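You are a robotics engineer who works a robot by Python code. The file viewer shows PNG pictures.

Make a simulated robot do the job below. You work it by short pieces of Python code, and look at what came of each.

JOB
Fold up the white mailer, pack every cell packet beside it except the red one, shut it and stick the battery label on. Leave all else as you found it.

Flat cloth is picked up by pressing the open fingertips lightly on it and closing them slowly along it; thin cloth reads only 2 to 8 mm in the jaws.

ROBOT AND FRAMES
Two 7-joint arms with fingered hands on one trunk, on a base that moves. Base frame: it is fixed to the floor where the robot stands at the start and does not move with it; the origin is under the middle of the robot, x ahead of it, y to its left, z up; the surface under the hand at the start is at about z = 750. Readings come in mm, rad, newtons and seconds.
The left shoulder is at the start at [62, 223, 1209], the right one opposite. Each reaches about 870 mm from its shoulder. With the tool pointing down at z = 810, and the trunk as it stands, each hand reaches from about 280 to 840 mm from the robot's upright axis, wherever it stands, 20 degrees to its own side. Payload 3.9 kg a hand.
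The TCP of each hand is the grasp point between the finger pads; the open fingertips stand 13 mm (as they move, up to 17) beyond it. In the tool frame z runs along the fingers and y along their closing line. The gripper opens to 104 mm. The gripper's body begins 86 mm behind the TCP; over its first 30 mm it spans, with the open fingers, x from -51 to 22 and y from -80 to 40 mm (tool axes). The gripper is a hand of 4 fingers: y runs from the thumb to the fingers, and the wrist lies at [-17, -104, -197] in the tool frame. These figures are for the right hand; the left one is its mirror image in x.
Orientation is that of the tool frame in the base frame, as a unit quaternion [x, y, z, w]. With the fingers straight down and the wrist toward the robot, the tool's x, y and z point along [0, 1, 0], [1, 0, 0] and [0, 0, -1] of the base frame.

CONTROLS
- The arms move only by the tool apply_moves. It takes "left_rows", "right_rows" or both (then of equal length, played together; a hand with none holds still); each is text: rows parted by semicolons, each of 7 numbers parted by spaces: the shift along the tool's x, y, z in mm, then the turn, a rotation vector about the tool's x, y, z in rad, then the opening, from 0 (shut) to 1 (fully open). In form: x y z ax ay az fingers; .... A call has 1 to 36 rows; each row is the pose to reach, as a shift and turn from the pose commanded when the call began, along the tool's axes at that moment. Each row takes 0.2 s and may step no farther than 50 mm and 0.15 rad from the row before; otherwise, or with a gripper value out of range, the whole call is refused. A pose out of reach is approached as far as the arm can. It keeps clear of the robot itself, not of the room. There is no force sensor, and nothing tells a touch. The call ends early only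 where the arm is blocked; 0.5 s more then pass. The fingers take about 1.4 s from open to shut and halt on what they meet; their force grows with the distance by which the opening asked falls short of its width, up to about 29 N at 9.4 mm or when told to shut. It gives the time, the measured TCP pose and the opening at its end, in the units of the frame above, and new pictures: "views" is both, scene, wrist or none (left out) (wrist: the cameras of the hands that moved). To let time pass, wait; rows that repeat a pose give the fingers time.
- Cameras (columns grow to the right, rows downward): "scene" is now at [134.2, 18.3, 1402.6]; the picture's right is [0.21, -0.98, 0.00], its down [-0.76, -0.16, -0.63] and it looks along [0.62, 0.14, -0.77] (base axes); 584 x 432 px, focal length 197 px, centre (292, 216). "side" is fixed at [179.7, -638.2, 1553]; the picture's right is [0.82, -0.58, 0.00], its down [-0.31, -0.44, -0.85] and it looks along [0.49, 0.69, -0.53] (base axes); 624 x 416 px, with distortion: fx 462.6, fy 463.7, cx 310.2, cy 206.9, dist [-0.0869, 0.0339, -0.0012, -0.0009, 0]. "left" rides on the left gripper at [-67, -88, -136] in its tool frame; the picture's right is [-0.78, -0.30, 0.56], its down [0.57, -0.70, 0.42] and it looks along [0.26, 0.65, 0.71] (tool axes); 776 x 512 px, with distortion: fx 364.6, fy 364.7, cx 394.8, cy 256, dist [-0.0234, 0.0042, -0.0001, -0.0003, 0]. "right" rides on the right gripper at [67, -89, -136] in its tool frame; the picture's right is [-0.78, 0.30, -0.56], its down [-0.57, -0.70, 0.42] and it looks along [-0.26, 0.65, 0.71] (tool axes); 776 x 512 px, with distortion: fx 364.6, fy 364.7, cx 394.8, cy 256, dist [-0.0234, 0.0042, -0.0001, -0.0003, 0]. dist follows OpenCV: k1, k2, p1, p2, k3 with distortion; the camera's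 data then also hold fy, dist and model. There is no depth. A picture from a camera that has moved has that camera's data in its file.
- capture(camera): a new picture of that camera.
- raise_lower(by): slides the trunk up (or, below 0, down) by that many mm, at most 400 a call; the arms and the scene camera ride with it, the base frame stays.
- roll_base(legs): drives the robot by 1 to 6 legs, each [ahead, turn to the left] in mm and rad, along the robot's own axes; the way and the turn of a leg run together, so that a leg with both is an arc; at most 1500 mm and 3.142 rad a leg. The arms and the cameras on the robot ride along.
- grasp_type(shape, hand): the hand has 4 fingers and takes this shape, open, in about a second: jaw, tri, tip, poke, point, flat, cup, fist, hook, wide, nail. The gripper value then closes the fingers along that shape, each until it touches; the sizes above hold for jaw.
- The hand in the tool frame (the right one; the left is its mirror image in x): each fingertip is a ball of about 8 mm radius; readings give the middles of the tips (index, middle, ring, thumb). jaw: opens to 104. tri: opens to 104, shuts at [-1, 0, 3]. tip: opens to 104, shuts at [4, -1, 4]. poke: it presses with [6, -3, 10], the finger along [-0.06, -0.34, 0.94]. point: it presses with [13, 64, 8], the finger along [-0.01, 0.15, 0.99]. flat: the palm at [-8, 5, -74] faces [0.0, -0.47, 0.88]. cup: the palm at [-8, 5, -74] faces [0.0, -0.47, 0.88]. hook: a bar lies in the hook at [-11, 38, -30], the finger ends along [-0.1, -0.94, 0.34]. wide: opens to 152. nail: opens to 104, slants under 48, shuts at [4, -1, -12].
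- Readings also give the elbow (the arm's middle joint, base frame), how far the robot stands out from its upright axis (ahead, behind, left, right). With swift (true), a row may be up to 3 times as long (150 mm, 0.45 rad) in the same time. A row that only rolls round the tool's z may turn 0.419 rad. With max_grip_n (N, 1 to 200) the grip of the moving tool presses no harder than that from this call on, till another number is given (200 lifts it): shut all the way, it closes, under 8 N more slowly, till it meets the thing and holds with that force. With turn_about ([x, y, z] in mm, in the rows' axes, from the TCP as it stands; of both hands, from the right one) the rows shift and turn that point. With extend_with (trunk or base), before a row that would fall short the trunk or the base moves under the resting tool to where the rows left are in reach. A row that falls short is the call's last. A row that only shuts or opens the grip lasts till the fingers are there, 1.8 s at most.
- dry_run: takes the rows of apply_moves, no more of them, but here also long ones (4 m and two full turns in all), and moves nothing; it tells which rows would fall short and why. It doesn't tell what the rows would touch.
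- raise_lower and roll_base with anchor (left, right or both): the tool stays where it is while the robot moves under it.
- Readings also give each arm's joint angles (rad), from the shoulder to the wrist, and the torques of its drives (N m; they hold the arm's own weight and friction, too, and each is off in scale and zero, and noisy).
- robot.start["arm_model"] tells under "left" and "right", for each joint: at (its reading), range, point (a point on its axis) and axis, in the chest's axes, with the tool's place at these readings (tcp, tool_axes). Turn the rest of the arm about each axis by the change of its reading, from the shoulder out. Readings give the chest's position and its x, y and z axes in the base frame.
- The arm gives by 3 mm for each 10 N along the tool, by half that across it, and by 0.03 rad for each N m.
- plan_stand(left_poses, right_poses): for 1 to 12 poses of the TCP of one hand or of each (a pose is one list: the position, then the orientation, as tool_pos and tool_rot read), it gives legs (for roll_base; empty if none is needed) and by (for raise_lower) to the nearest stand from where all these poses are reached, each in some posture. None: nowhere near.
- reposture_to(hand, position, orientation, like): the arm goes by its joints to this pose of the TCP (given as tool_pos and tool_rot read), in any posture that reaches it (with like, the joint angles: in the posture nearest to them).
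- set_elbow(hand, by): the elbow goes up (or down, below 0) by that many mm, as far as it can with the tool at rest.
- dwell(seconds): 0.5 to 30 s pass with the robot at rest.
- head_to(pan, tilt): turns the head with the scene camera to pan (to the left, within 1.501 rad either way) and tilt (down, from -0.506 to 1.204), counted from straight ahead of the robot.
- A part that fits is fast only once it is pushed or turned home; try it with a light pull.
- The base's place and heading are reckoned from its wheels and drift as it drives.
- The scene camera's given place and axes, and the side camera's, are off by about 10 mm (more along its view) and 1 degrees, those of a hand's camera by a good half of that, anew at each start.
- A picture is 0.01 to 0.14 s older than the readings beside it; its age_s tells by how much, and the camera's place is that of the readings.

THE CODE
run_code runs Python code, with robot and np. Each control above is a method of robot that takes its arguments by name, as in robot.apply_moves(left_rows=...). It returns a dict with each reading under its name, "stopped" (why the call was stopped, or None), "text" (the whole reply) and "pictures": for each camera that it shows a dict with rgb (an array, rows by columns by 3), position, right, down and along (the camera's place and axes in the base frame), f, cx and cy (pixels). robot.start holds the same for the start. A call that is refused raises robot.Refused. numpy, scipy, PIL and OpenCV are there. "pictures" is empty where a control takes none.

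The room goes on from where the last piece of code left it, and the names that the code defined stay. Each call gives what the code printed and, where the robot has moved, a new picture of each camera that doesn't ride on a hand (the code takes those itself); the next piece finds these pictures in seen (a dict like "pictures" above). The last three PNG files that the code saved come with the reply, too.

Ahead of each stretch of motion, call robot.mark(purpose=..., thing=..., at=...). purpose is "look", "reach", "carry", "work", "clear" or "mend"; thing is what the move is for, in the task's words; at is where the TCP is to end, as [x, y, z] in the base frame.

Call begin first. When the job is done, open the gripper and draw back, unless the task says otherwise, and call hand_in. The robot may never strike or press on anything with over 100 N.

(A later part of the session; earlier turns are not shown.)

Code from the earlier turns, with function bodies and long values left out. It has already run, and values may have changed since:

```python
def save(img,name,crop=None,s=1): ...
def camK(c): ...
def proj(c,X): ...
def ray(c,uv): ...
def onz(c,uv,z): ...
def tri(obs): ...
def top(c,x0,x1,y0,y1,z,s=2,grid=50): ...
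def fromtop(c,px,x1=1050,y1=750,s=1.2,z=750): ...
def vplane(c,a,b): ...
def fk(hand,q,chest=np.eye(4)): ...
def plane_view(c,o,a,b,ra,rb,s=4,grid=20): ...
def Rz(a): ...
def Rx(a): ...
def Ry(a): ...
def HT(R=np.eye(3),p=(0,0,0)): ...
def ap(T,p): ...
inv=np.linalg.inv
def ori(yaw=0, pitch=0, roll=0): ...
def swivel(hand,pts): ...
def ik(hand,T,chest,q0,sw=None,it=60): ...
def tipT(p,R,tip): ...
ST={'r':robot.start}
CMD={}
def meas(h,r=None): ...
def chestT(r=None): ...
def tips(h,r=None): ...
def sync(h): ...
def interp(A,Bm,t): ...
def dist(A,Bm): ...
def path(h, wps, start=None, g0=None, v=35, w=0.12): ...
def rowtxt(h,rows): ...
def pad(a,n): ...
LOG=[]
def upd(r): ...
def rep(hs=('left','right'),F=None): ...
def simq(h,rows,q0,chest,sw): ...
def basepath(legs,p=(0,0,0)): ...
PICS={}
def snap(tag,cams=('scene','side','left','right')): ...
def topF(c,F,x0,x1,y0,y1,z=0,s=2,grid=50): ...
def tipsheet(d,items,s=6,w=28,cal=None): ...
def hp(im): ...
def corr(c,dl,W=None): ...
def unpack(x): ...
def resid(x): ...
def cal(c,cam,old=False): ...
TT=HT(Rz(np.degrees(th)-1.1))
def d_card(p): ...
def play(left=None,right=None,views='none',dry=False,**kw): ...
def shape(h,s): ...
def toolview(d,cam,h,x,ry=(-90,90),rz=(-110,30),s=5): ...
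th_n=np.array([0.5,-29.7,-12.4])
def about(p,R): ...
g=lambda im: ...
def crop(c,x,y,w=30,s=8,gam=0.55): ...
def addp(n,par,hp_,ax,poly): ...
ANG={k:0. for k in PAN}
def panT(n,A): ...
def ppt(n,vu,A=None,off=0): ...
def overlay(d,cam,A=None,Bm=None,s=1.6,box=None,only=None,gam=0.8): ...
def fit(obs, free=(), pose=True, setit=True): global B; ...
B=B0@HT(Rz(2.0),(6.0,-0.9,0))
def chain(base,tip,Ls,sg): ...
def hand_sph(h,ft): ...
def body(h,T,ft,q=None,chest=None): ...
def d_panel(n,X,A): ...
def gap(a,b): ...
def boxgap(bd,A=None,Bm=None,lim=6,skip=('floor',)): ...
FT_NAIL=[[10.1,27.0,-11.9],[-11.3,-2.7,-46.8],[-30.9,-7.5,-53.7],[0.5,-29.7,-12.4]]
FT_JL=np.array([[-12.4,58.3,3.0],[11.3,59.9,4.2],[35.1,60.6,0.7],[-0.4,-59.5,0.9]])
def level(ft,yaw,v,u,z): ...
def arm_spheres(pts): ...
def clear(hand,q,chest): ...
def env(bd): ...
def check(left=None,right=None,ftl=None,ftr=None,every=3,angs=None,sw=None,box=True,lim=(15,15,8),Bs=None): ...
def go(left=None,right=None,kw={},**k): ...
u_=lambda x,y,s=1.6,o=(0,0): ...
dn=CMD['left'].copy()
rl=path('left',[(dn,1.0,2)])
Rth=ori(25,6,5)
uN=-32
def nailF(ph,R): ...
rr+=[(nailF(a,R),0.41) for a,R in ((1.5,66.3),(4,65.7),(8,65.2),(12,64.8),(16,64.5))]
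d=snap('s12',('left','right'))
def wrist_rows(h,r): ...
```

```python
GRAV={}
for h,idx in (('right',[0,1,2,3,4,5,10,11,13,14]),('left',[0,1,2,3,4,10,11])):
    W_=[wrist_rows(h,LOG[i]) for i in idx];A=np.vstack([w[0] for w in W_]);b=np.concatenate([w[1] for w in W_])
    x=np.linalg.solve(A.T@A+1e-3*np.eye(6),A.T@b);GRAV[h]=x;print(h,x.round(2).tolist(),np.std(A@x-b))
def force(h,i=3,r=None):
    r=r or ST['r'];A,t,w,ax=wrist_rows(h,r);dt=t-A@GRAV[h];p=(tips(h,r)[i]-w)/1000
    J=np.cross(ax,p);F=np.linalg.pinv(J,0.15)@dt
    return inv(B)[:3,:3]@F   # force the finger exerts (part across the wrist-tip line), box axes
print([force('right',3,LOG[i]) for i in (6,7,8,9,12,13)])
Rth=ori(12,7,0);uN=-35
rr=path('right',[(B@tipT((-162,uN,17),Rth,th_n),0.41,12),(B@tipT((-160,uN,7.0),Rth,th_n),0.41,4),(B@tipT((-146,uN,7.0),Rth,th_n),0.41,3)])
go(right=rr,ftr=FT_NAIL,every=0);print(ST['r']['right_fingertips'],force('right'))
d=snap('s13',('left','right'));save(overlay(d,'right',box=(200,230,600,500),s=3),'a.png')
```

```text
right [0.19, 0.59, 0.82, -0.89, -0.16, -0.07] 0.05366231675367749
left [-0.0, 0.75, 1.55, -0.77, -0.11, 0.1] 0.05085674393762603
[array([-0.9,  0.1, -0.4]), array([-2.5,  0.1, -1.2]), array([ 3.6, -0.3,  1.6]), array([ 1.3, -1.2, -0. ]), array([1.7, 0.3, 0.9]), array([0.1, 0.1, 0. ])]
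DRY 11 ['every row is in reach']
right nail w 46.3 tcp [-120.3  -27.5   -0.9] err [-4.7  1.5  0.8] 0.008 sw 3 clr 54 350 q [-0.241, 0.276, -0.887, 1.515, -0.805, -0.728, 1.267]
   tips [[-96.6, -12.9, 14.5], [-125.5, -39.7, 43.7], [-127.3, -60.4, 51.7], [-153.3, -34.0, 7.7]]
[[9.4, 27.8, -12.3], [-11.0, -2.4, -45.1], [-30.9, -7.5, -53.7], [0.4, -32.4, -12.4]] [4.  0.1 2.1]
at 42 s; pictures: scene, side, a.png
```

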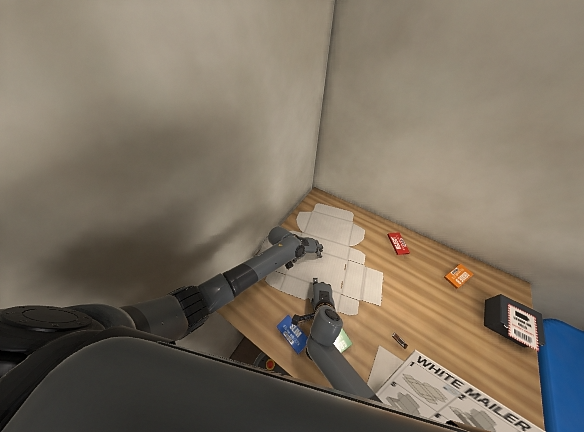

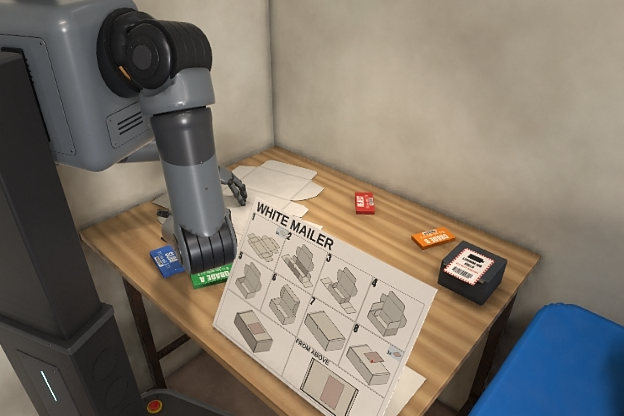

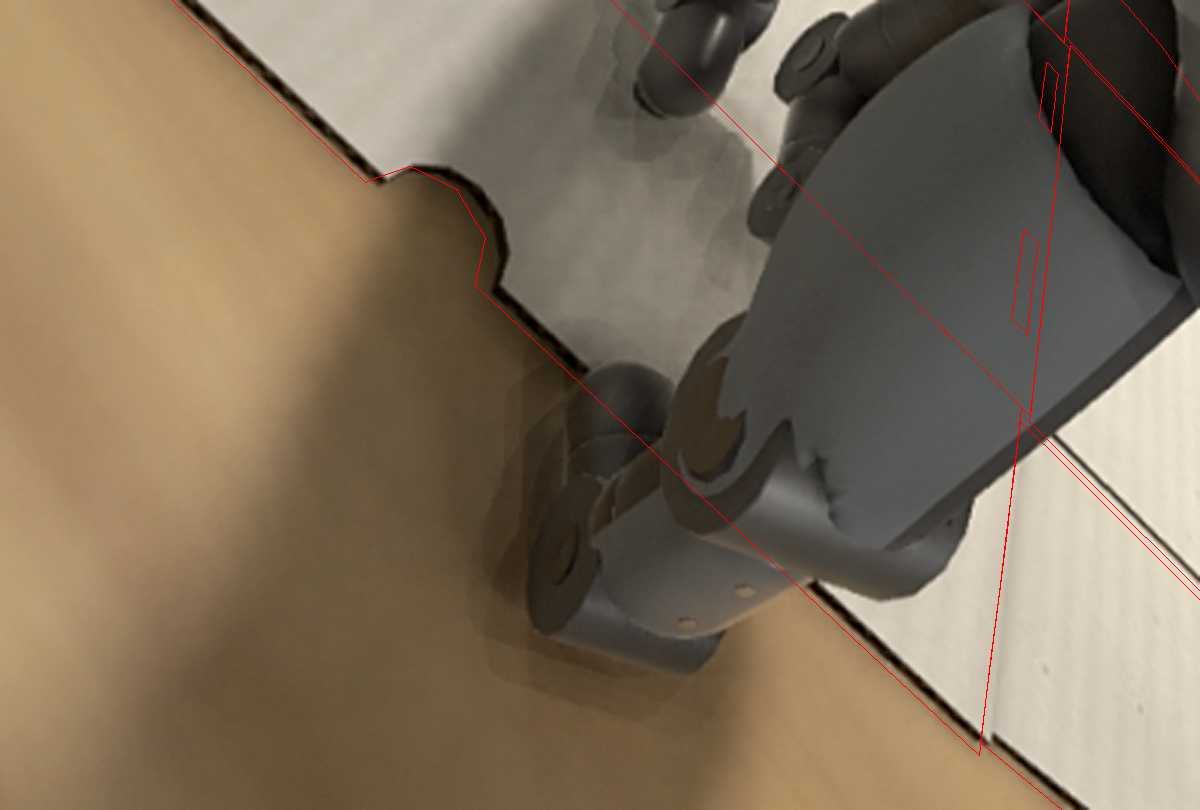

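```python
rr=[(B@tipT(p,Rth,th_n),0.41) for p in [(-144,uN,7.2),(-142,uN,7.5),(-141,uN,8.5),(-140.5,uN,10),(-140.2,uN,12),(-140,uN,15),(-139.8,uN,18)]]
go(right=rr,ftr=FT_NAIL,every=0);print(ST['r']['right_fingertips'],force('right'));rep(['left'])
d=snap('s14',('left','right'));save(overlay(d,'right'),'a.png')
```

```text
DRY 7 ['every row is in reach']
right nail w 42.9 tcp [-113.9  -32.1    6.4] err [-4.6 -3.  -2.9] 0.005 sw 5 clr 51 349 q [-0.232, 0.293, -0.894, 1.55, -0.777, -0.75, 1.248]
   tips [[-90.4, -17.4, 21.9], [-119.3, -44.2, 50.9], [-121.2, -64.9, 59.0], [-145.6, -37.5, 15.3]]
[[9.4, 27.8, -12.3], [-11.0, -2.4, -45.1], [-30.9, -7.5, -53.7], [1.2, -30.8, -12.7]] [8.2 1.8 4.6]
left jaw w 94.2 tcp [26.8 54.3 13.6] err [ 4.8 -1.4 11.3] 0.014 sw 25 clr 399 51 q [0.307, 0.216, -0.682, 1.257, 0.672, -0.742, -0.586]
   tips [[52.6, 0.2, 12.3], [71.8, 13.7, 12.0], [90.9, 27.4, 16.6], [-8.7, 99.4, 11.0]]
at 47 s; pictures: scene, side, a.png
```

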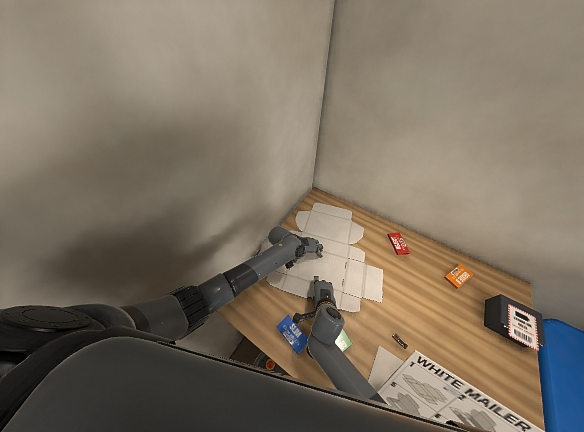

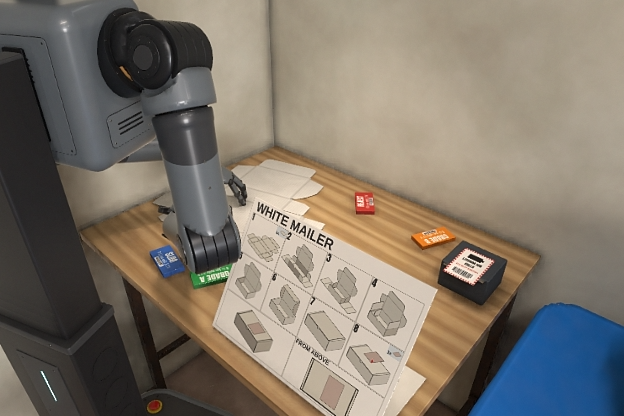

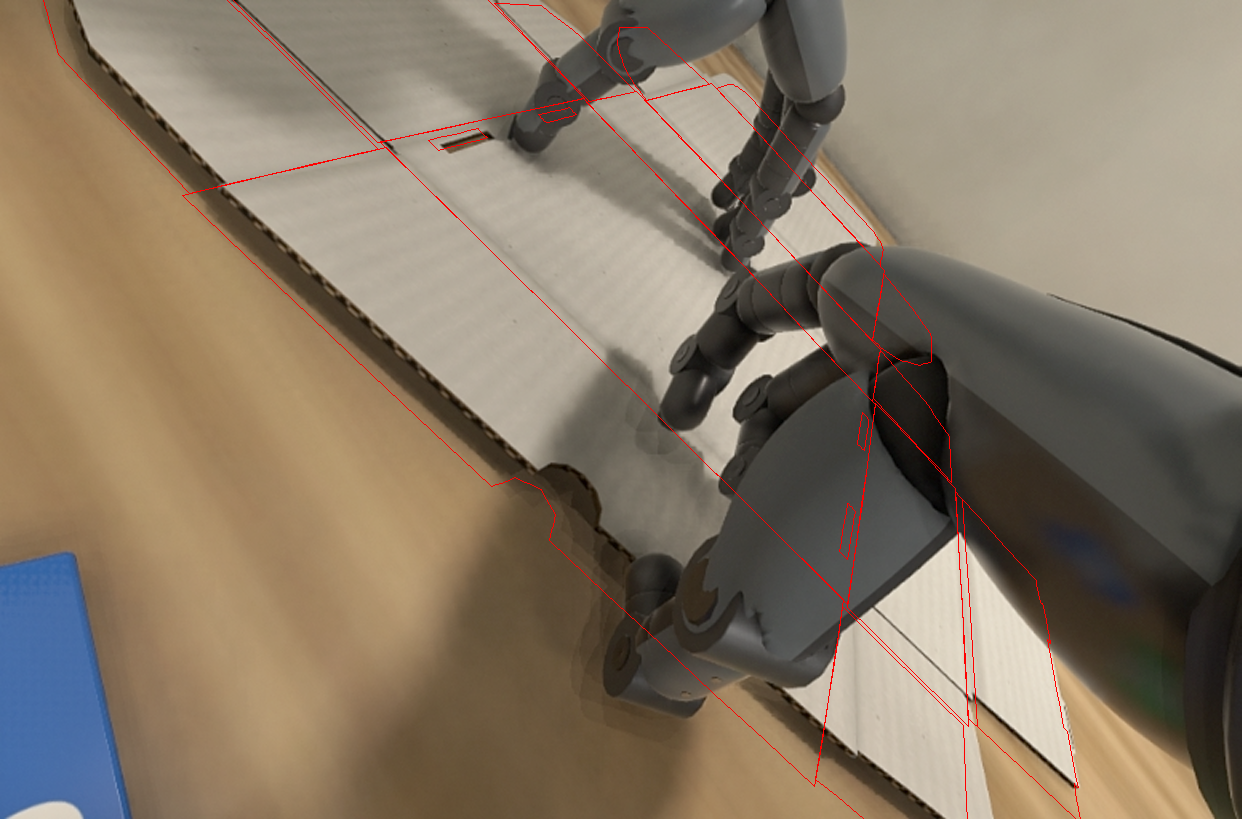

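```python
robot.mark(purpose='work',thing='front wall of the mailer',at=ap(B,(-85,-30,45)).round().tolist())
def nailF(ph,R): 
    ph=np.radians(ph);return B@tipT((-66.3-R*np.cos(ph)-8.6,uN-1,9.6+R*np.sin(ph)),Rth,th_n)
rr=[(nailF(a,R),0.41) for a,R in ((11,64.5),(17,63.5),(24,63),(32,62.5),(41,62.5),(50,63))]
play(right=rr);rep(['right']);print(ST['r']['right_fingertips'],force('right'))
d=snap('s15',('left','right','scene'));save(overlay(d,'right'),'a.png')
```

```text
right nail w 43.2 tcp [-85.8 -32.3  48.2] err [-0.8 -2.2 -1. ] 0.001 sw 9 clr 46 343 q [-0.194, 0.314, -0.871, 1.682, -0.635, -0.84, 1.103]
   tips [[-62.2, -17.6, 63.8], [-91.1, -44.6, 92.7], [-92.9, -65.4, 100.6], [-116.7, -38.6, 57.7]]
[[9.4, 27.8, -12.3], [-11.0, -2.4, -45.1], [-30.9, -7.5, -53.7], [0.2, -30.2, -13.2]] [ 0.4 -0.4  0.1]
at 49 s; pictures: scene, side, a.png
```

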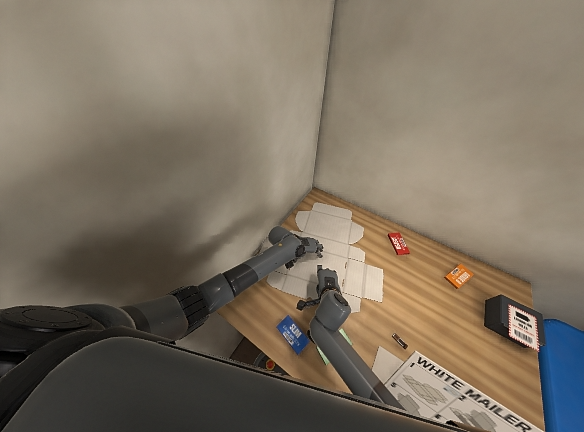

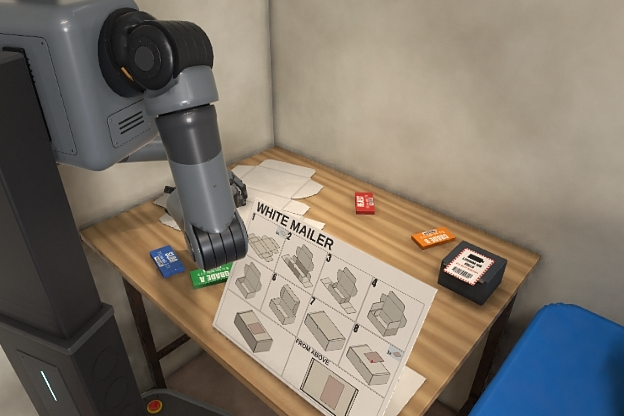

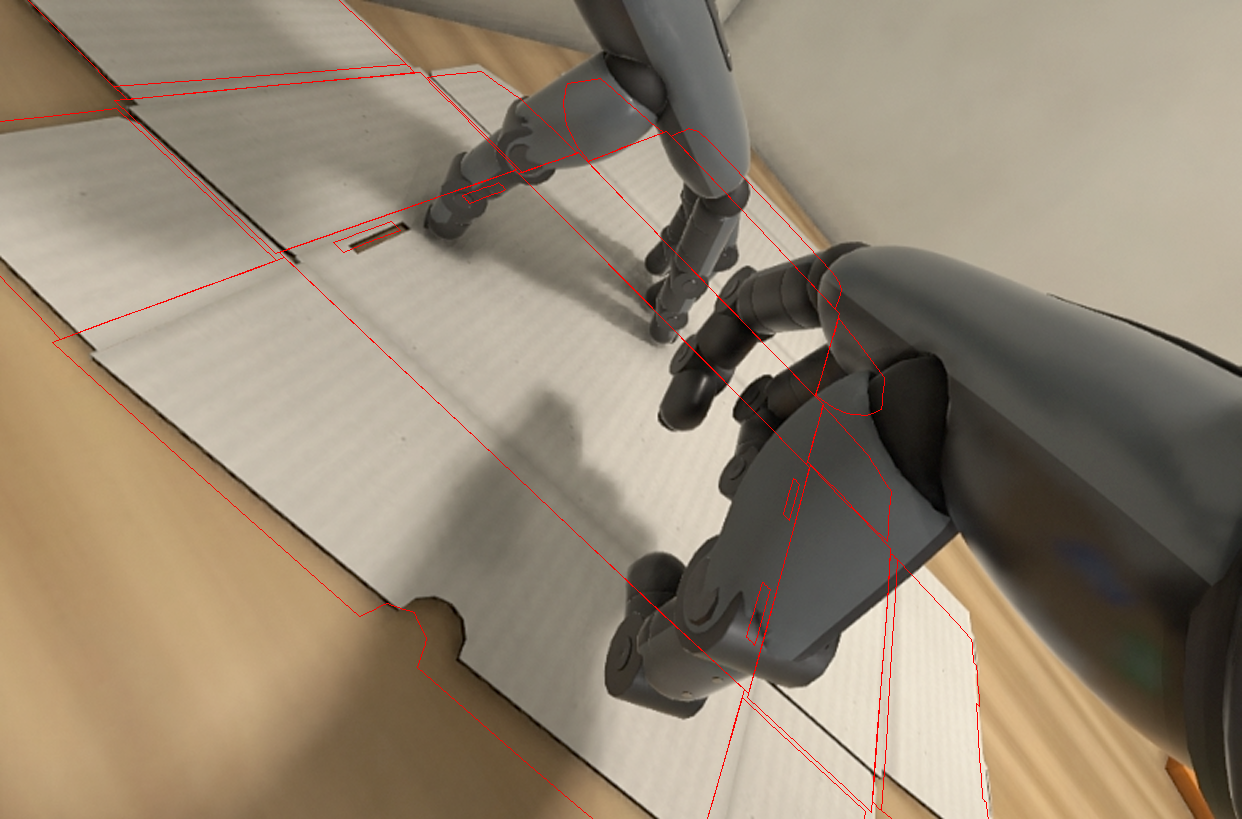

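```python
d=PICS['s15']
Bprev=B.copy()
fit([(d,'right','F',(-146.5,10.5),u_(399,607)),(d,'right','F',(-146.5,-10.5),u_(461,658)),(d,'right','F',(-146.5,115.5),u_(91,354)),(d,'right','floor',(-39.5,112),u_(380,238)),(d,'right','oL',(-77,190),u_(126,107)),(d,'right','iR',(70,-265.5),u_(970,612)),(d,'right','oR',(-77,-190),u_(875,774))],free=('F',))
save(overlay(d,'right'),'a.png');save(overlay(d,'left'),'b.png')
print(ap(inv(TT),ap(B,[(70,265.5,0),(-70,265.5,0),(53,268.5,0),(0,0,0)])))
```

```text
fit pose [ 8.8 -0.7  2.5] {'F': np.float64(0.6)} res [ 1.1  1.1 -2.  -1.9 -0.4 -0.5  0.  -0.4  0.3  1.3 -1.8 -1.   3.2  1.1]
[[726.5 553.3 801. ]
 [592.2 513.7 801. ]
 [709.3 551.4 801. ]
 [734.4 278.8 801. ]]
at 49 s; pictures: a.png, b.png
```

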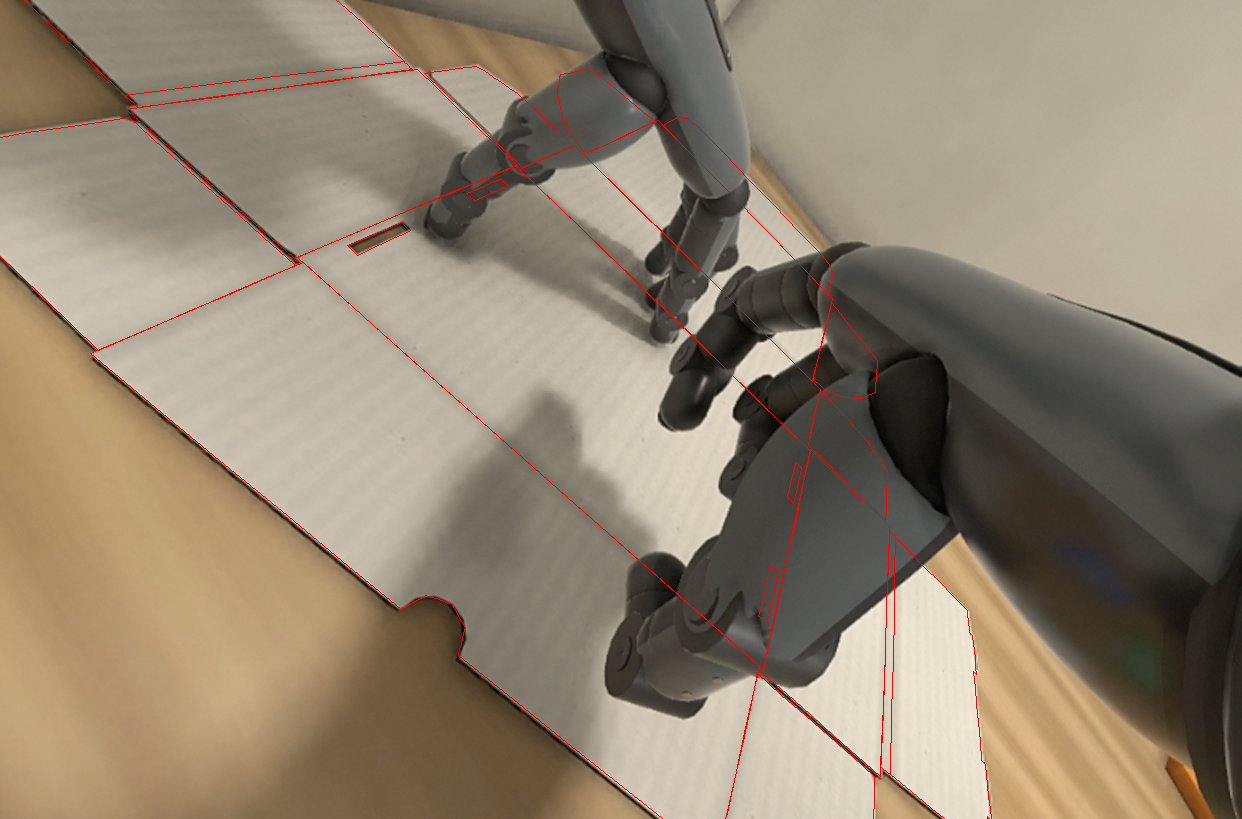

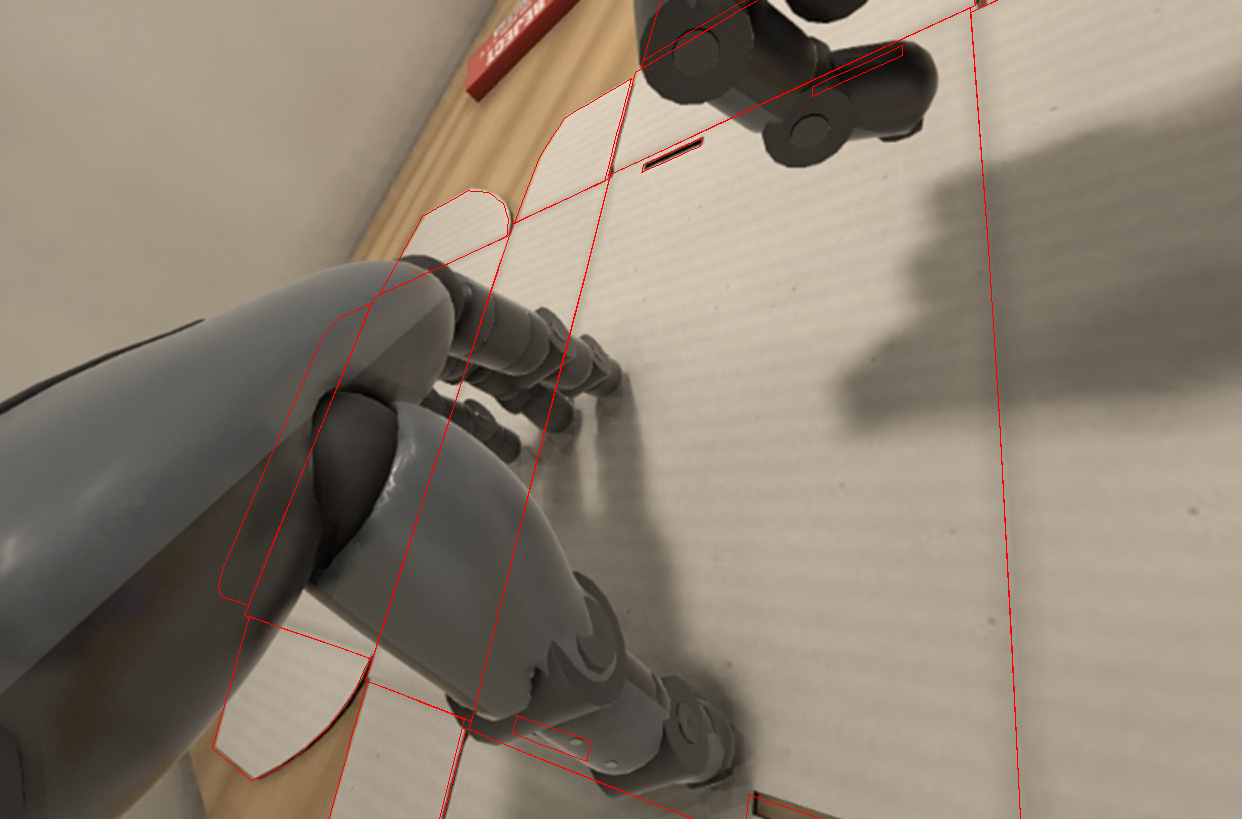

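```python
ANG['F']=0
robot.mark(purpose='mend',thing='front wall of the mailer',at=ap(B,(-85,25,45)).round().tolist())
dn=CMD['left'].copy();dn[2,3]-=3
rl=path('left',[(dn,1.0,1)])
Rth=ori(12,7,0);uN=24
rr=path('right',[(B@tipT((-163,5,26),Rth,th_n),0.41,25),(B@tipT((-162,uN,15),Rth,th_n),0.41,12),(B@tipT((-159,uN,7.0),Rth,th_n),0.41,4),(B@tipT((-141,uN,7.0),Rth,th_n),0.41,4)])
def nailF(ph,R): 
    ph=np.radians(ph);return B@tipT((-75.5-R*np.cos(ph)-8.8,uN,9.6+R*np.sin(ph)),Rth,th_n)
full=rr+[(nailF(a,58+a*0.07),0.41) for a in (2,6,12,20,30,40,50,60)]
if check(rl,full,FT_JL,FT_NAIL,every=6,box=False):
    play(rl,rr);rep();print(force('right'))
    d=snap('s16',('right',));save(overlay(d,'right'),'a.png')
    for angs in ((2,7,14),(20,26),(33,40),(47,54)):
        play(right=[(nailF(a,57.5+a*0.07),0.41) for a in angs]);f=force('right')
        print(angs,ST['r']['clock'],f,ap(inv(B),tips('right')[3]),ap(inv(B),ap(CMD['right'],th_n)),ST['r']['right_fingertips'][3])
        d=snap('s16_%d'%angs[-1],('right',));save(overlay(d,'right',dict(ANG,F=angs[-1])),'b%d.png'%angs[-1])
        if np.linalg.norm(f)<1.5: break
```

```text
5 hh(29, cam, palm) | l e0 sw26 j6 -0.7 j7 -0.6 env(362, 55, -11.5)  | r e0 sw-2 j6 -0.8 j7 1.3 env(78, 239, 3.8) 
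11 hh(31, cam, palm) | l e0 sw26 j6 -0.7 j7 -0.6 env(362, 55, -11.5)  | r e0 sw1 j6 -0.7 j7 1.3 env(71, 235, -1.5) 
17 hh(15, cam, palm) | l e0 sw26 j6 -0.7 j7 -0.6 env(362, 55, -11.5)  | r e0 sw1 j6 -0.8 j7 1.2 env(73, 232, 31.2) 
20 hh(9, palm, i1) | l e0 sw26 j6 -0.7 j7 -0.6 env(362, 55, -11.5)  | r e0 sw4 j6 -0.9 j7 1.1 env(68, 226, 55.0) 
left jaw w 94.0 tcp [20.9 54.  13.1] err [ 5.4 -1.8 13.8] 0.015 sw 25 clr 399 52 q [0.312, 0.213, -0.682, 1.246, 0.67, -0.74, -0.585]
   tips [[44.4, -1.2, 11.7], [64.0, 11.1, 11.7], [83.8, 24.3, 16.1], [-10.7, 100.7, 9.7]]
right nail w 46.5 tcp [-119.    30.8    0. ] err [-8.4  0.9  1.7] 0.007 sw 5 clr 63 298 q [-0.105, 0.209, -0.991, 1.408, -0.766, -0.792, 1.306]
   tips [[-95.2, 45.4, 15.4], [-124.1, 18.5, 44.5], [-126.0, -2.2, 52.5], [-153.3, 24.6, 8.2]]
[9.2 1.4 4.8]
(2, 7, 14) 55.4 [14.   1.9  8. ] [-145.6   22.9   22.3] [-141.    24.    23.7] [0.0, -28.0, -13.6]
(20, 26) 58.3 [ 0.1 -0.1  0. ] [-137.1   23.4   37. ] [-137.6   24.    35.6] [-0.5, -29.8, -13.2]
at 59 s; pictures: scene, side, a.png, b14.png, b26.png
```

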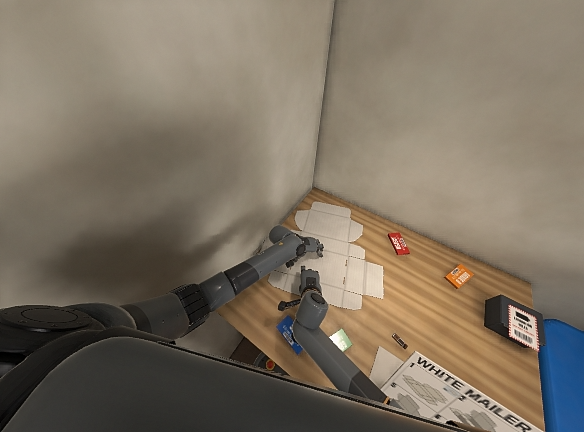

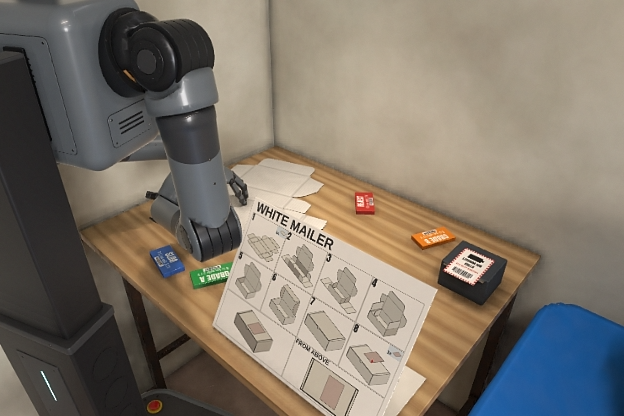

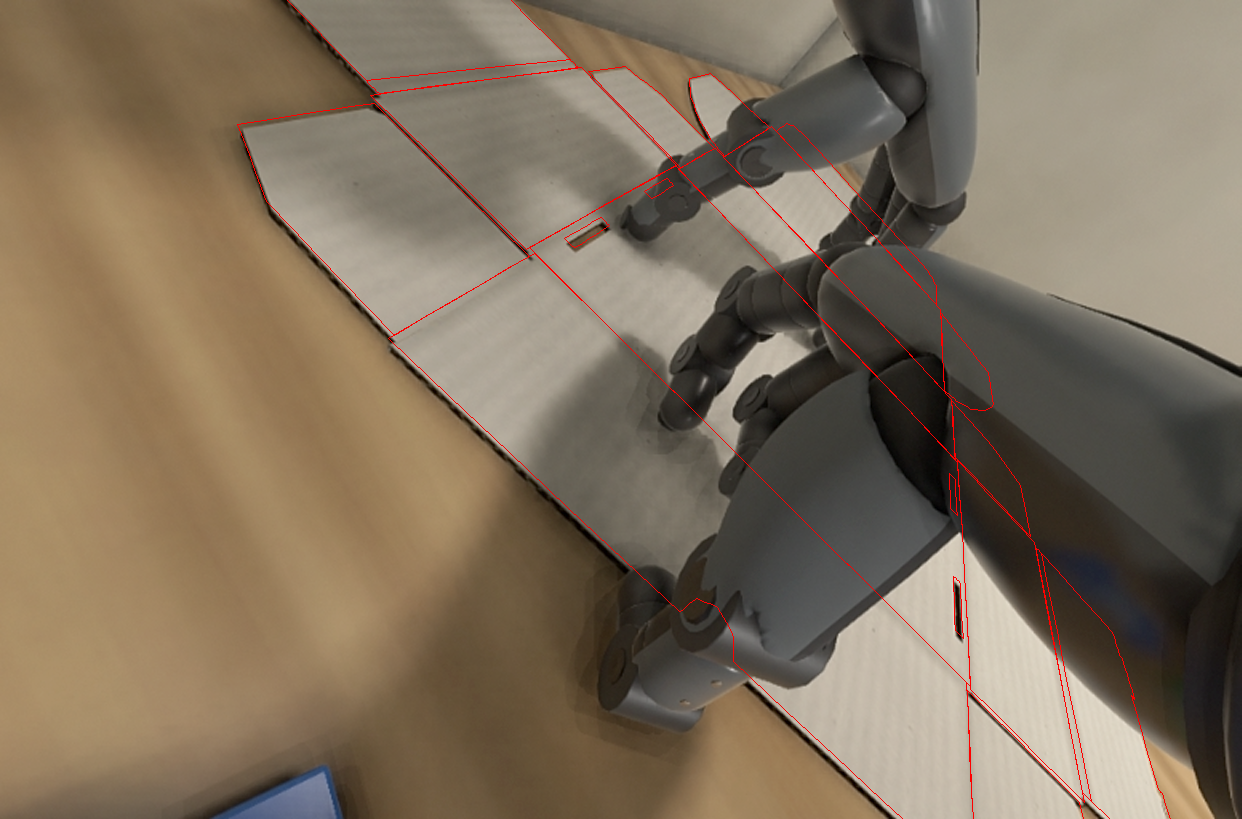

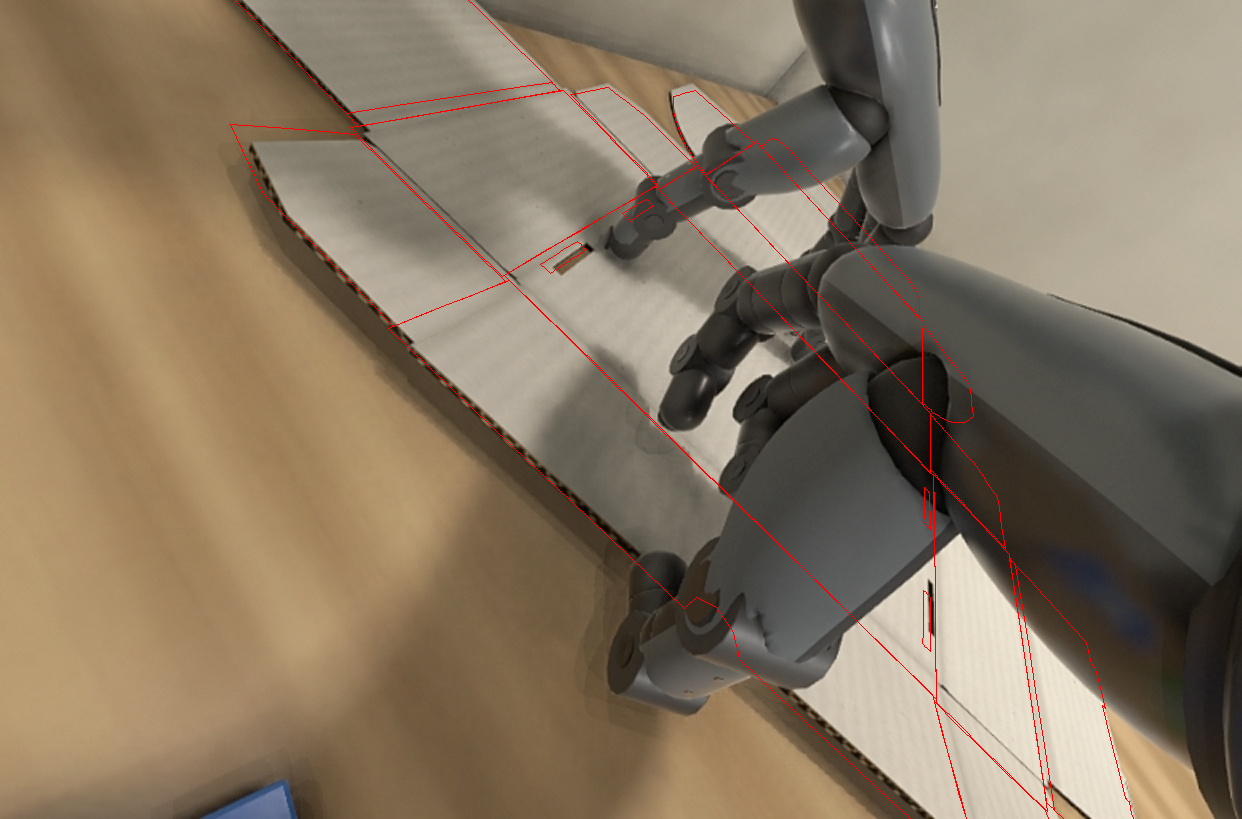

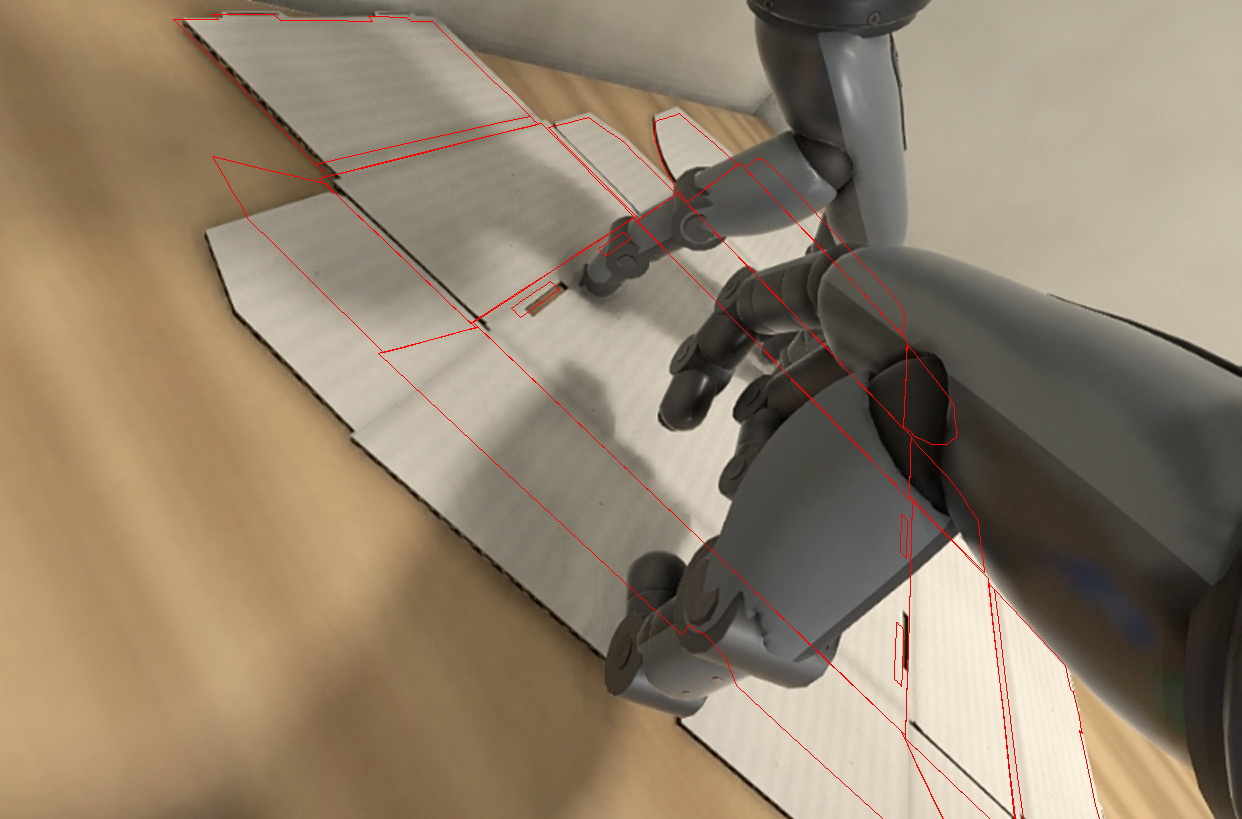

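```python
d=PICS['s16_14'];B3=B.copy()
Bm,A=fit([(d,'right','eFL',(-129,186.5),u_(253,143)),(d,'right','eFL',(-141.5,162),u_(290,216)),(d,'right','F',(-146.5,115.5),u_(412,342)),(d,'right','floor',(-39.5,112),u_(572,259)),(d,'right','oL',(-77,190),u_(362,135)),(d,'right','floor',(-39.5,-112),u_(931,607)),(d,'right','oR',(-77,-190),u_(1052,783))],free=('F',),setit=False)
t=ap(inv(Bm),tips('right',d['r'])[3]);print(t,ppt('F',(-146.5,24),A,0.5),ppt('F',(-146.5,24),A,-2), ap(inv(panT('F',A)),t))
save(overlay(d,'right',A,Bm,s=3,box=(200,180,560,500)),'a.png')
d=PICS['s16_26']
fit([(d,'right','eFL',(-129,186.5),u_(207,231)),(d,'right','F',(-146.5,115.5),u_(353,436)),(d,'right','floor',(-39.5,112),u_(546,299)),(d,'right','oL',(-77,190),u_(331,186)),(d,'right','F',(-146.5,-10.5),u_(680,717)),(d,'right','floor',(-39.5,-112),u_(906,641)),(d,'right','iR',(70,-265.5),u_(1066,665))],free=('F',))
print(ap(inv(TT),ap(B,[(70,265.5,0),(360,-85,0),(0,0,0)])),np.degrees(np.arctan2(*(inv(TT)@B)[1::-1,0])))
rep()
```

```text
fit pose [ 7.8 -2.   1.7] {'F': np.float64(12.2)} res [-0.7  0.3 -1.5 -1.8  1.5  1.6  1.8 -0.3  1.   0.4 -0.2 -1.5 -2.3  1.4]
[-152.6   29.4   22.3] [-144.8   24.    17.4] [-145.3   24.    15. ] [-155.1   29.4    5.6]
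fit pose [ 5.5 -3.3  0.7] {'F': np.float64(1.7)} res [ 0.2 -0.6 -1.2 -2.3  1.   1.2  2.7 -0.4 -0.9  3.3 -0.9  2.7 -0.7 -5.4]
[[ 729.3  551.6  801. ]
 [1109.6  301.9  801. ]
 [ 740.6  277.2  801. ]] 17.11281076574757
left jaw w 91.6 tcp [18.8 56.2 13.2] err [ 8.1 -2.8 13.9] 0.019 sw 26 clr 400 50 q [0.321, 0.215, -0.686, 1.246, 0.682, -0.749, -0.599]
   tips [[40.8, 0.4, 11.7], [60.4, 12.7, 10.7], [80.9, 24.8, 16.0], [-12.4, 103.3, 11.6]]
right nail w 42.8 tcp [-111.7   35.    27.7] err [0.5 0.4 0.8] 0.004 sw 5 clr 63 294 q [-0.108, 0.223, -0.979, 1.51, -0.717, -0.843, 1.222]
   tips [[-88.0, 49.3, 43.4], [-117.5, 22.7, 72.1], [-119.6, 2.0, 80.0], [-142.3, 28.4, 37.0]]
at 59 s; pictures: a.png
```

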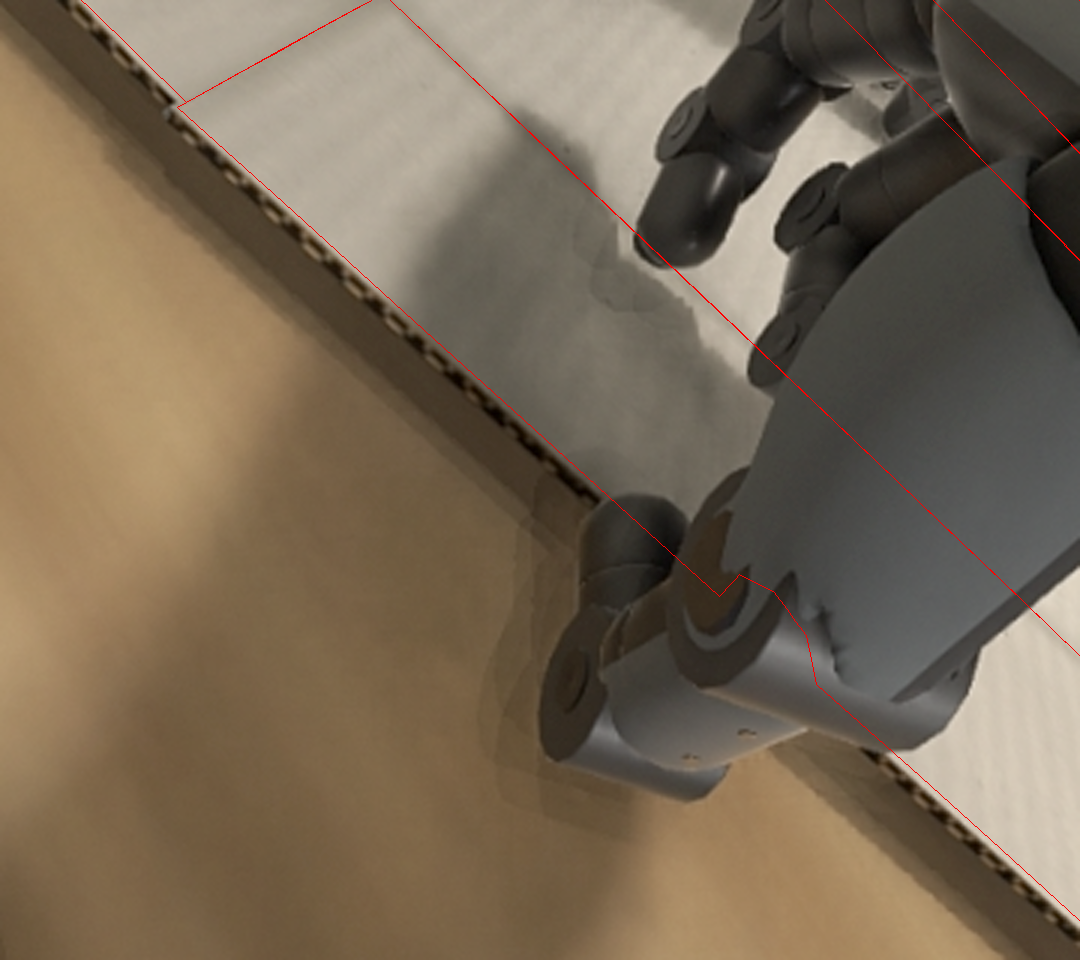

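```python
ANG['F']=0
robot.mark(purpose='mend',thing='front wall of the mailer',at=ap(B,(-85,25,55)).round().tolist())
uN=24
rr=path('right',[(B@tipT((-162,uN,24),Rth,th_n),0.41,15),(B@tipT((-160,uN,7.2),Rth,th_n),0.41,6),(B@tipT((-144,uN,7.2),Rth,th_n),0.41,5.5)])
rr+=[(nailF(a,R),0.41) for a,R in ((5,58),(19,57),(38,58),(58,61))]
go(right=rr,ftr=FT_NAIL,every=4,box=False,lim=(15,15,4));print(force('right'))
d=snap('s17',('right','left'));save(overlay(d,'right'),'a.png')
```

```text
3 hh(32, cam, palm) | r e0 sw4 j6 -0.8 j7 1.3 env(65, 242, 4.3) 
 7 hh(34, cam, palm) | r e0 sw7 j6 -0.8 j7 1.3 env(58, 237, -1.3) 
11 hh(9, palm, i1) | r e0 sw10 j6 -0.9 j7 1.1 env(54, 229, 52.8) 
DRY 12 ['every row is in reach']
right nail w 42.3 tcp [-86.3  28.6  51.9] err [-0.  -1.4 -0.7] 0.003 sw 10 clr 50 294 q [-0.066, 0.244, -0.949, 1.587, -0.599, -0.885, 1.11]
   tips [[-62.7, 43.2, 67.5], [-91.6, 16.2, 96.4], [-93.4, -4.5, 104.3], [-115.2, 22.4, 63.3]]
[ 0.9 -0.3  0.4]
at 63 s; pictures: scene, side, a.png
```

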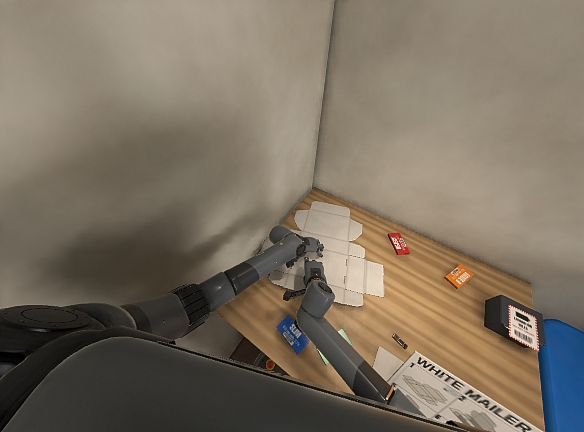

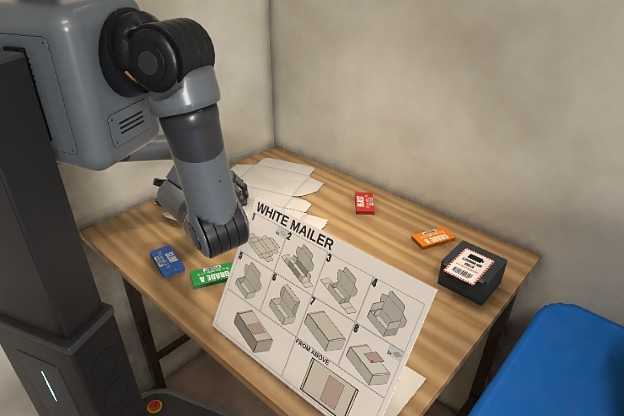

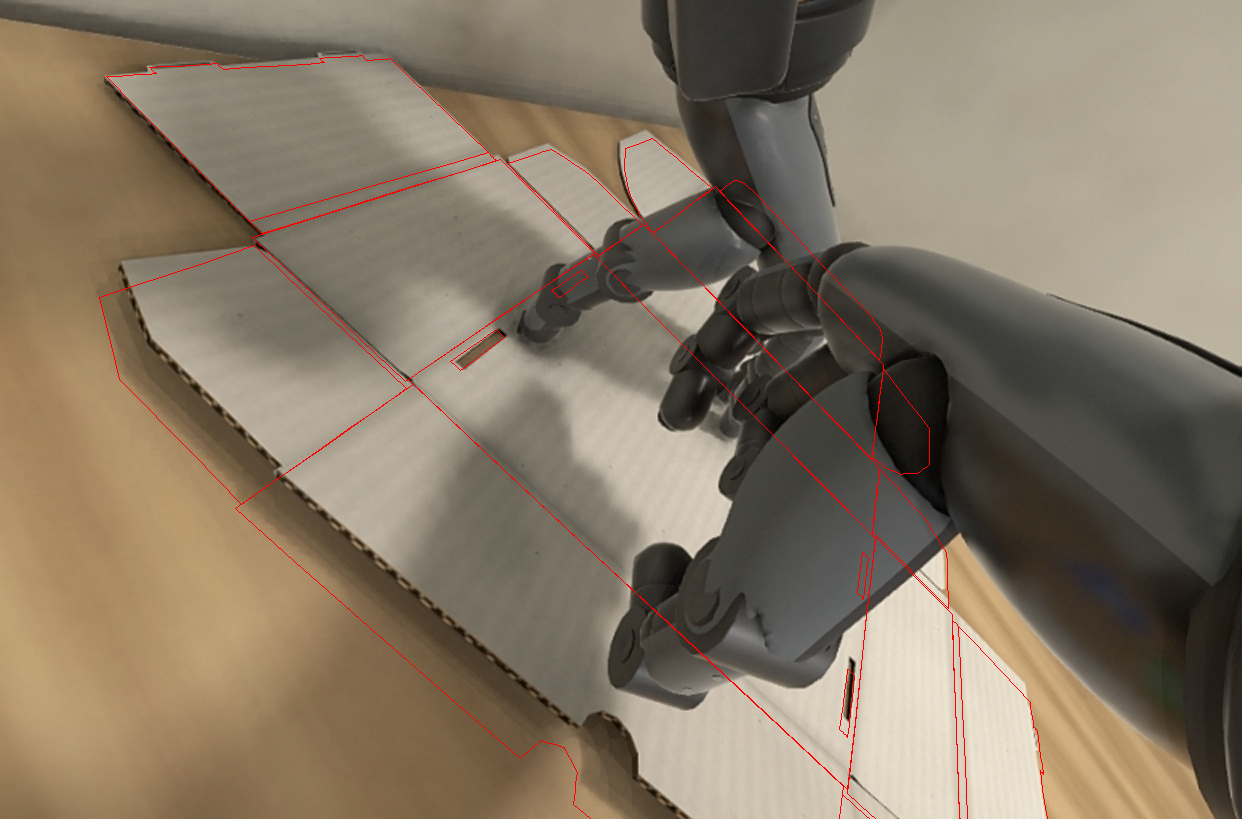

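```python
d=PICS['s17']
fit([(d,'right','eFL',(-129,186.5),u_(123,262)),(d,'right','eFL',(-141.5,162),u_(153,340)),(d,'right','F',(-146.5,115.5),u_(278,472)),(d,'right','floor',(-39.5,112),u_(481,349)),(d,'right','oL',(-77,190),u_(258,236)),(d,'right','F',(-146.5,10.5),u_(582,722)),(d,'right','F',(-146.5,-10.5),u_(639,774)),(d,'right','floor',(-39.5,-112),u_(850,689)),(d,'right','iR',(70,-265.5),u_(1026,683))],free=('F',))
print(ppt('F',(-146.5,24),None,-2))
```

```text
fit pose [ 5.5 -0.   1.4] {'F': np.float64(17.5)} res [-0.5  1.  -1.  -1.6  1.  -1.6  2.2 -1.   0.1  2.7  0.1  2.7 -1.2 -1.   0.5 -1.5 -0.3  0.1]
[-143.8   24.    21.4]
at 63 s; pictures: none, as the robot has not moved
```

```python
robot.mark(purpose='work',thing='front wall of the mailer',at=ap(B,(-60,-50,55)).round().tolist())
uN=-58;Rth=ori(10,7,0)
def pushF(ph,r=58,off=11):
    p=np.radians(ph);return B@tipT((-75.5-r*np.cos(p)-off*np.sin(p),uN,2+r*np.sin(p)-off*np.cos(p)),Rth,th_n)
rr=path('right',[(B@tipT((-150,-15,50),Rth,th_n),0.41,30),(B@tipT((-163,uN,24),Rth,th_n),0.41,28),(B@tipT((-156,uN,11.5),Rth,th_n),0.41,15),(B@tipT((-138,uN,11.5),Rth,th_n),0.41,10)])
n0=len(rr);al=[26,36,48,60,72,84,96,107,117,125,127,120,105,90,78]
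rr+=[(pushF(a,61 if a<30 else 58),0.41) for a in al]
up=CMD['left'].copy();up[2,3]+=5
go(path('left',[(up,1.0,1)]),rr,ftr=FT_NAIL,every=3,angs=[{}]*n0+[{'F':a} for a in al])
d=snap('s18',('right','left'));save(overlay(d,'right',dict(ANG,F=90)),'a.png');save(overlay(d,'left',dict(ANG,F=90)),'b.png')
```

```text
2 hh(73, palm, i1) | l e0 sw26 j6 -0.7 j7 -0.6 env(361, 54, -8.2) {K: (-1.4, rT), oL: (3.1, tT)} | r e0 sw14 j6 -0.8 j7 1.2 env(37, 301, 28.5) {}
 5 hh(81, i0, i1) | l e0 sw26 j6 -0.7 j7 -0.6 env(361, 54, -6.2) {K: (-0.4, rT), oL: (3.1, tT)} | r e0 sw18 j6 -0.7 j7 1.2 env(17, 318, 3.0) {F: (1.3, iT)}
BAD  6 hh(73, i0, i1) | l e0 sw26 j6 -0.7 j7 -0.6 env(361, 54, -6.2) {K: (-0.4, rT), oL: (3.1, tT)} | r e0 sw20 j6 -0.7 j7 1.2 env(13, 315, 3.0) {F: (-2.5, t2)}
BAD  8 hh(65, i0, i1) | l e0 sw26 j6 -0.7 j7 -0.6 env(361, 54, -6.2) {K: (-0.4, rT), oL: (3.1, tT)} | r e0 sw21 j6 -0.7 j7 1.2 env(11, 313, 18.7) {F: (0.5, tT)}
BAD 11 hh(49, palm, i1) | l e0 sw26 j6 -0.7 j7 -0.6 env(361, 54, -6.2) {K: (-0.4, rT), oL: (3.1, tT)} | r e0 sw25 j6 -0.8 j7 1.1 env(5, 305, 45.3) {F: (0.5, tT)}
BAD 14 hh(37, i0, i2) | l e0 sw26 j6 -0.7 j7 -0.6 env(361, 54, -6.2) {K: (-0.4, rT), oL: (3.1, tT)} | r e0 sw28 j6 -0.8 j7 1.1 env(-8, 294, 52.2) {F: (0.5, tT)}
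BAD 17 hh(32, i0, i2) | l e0 sw26 j6 -0.7 j7 -0.6 env(361, 54, -6.2) {F: (-1.6, t1), K: (-0.4, rT), eFL: (3.5, t1), oL: (3.1, tT)} | r e0 sw29 j6 -0.8 j7 1.1 env(-16, 287, 46.4) {F: (0.5, tT)}
BAD 20 hh(43, palm, i1) | l e0 sw26 j6 -0.7 j7 -0.6 env(361, 54, -6.2) {K: (-0.4, rT), oL: (3.1, tT)} | r e0 sw26 j6 -0.8 j7 1.1 env(1, 299, 51.5) {F: (0.5, tT)}
BAD 21 hh(46, palm, i1) | l e0 sw26 j6 -0.7 j7 -0.6 env(361, 54, -6.2) {K: (-0.4, rT), oL: (3.1, tT)} | r e0 sw25 j6 -0.8 j7 1.1 env(3, 303, 47.9) {F: (0.5, tT)}
NOT RUN
at 64 s; pictures: a.png, b.png
```

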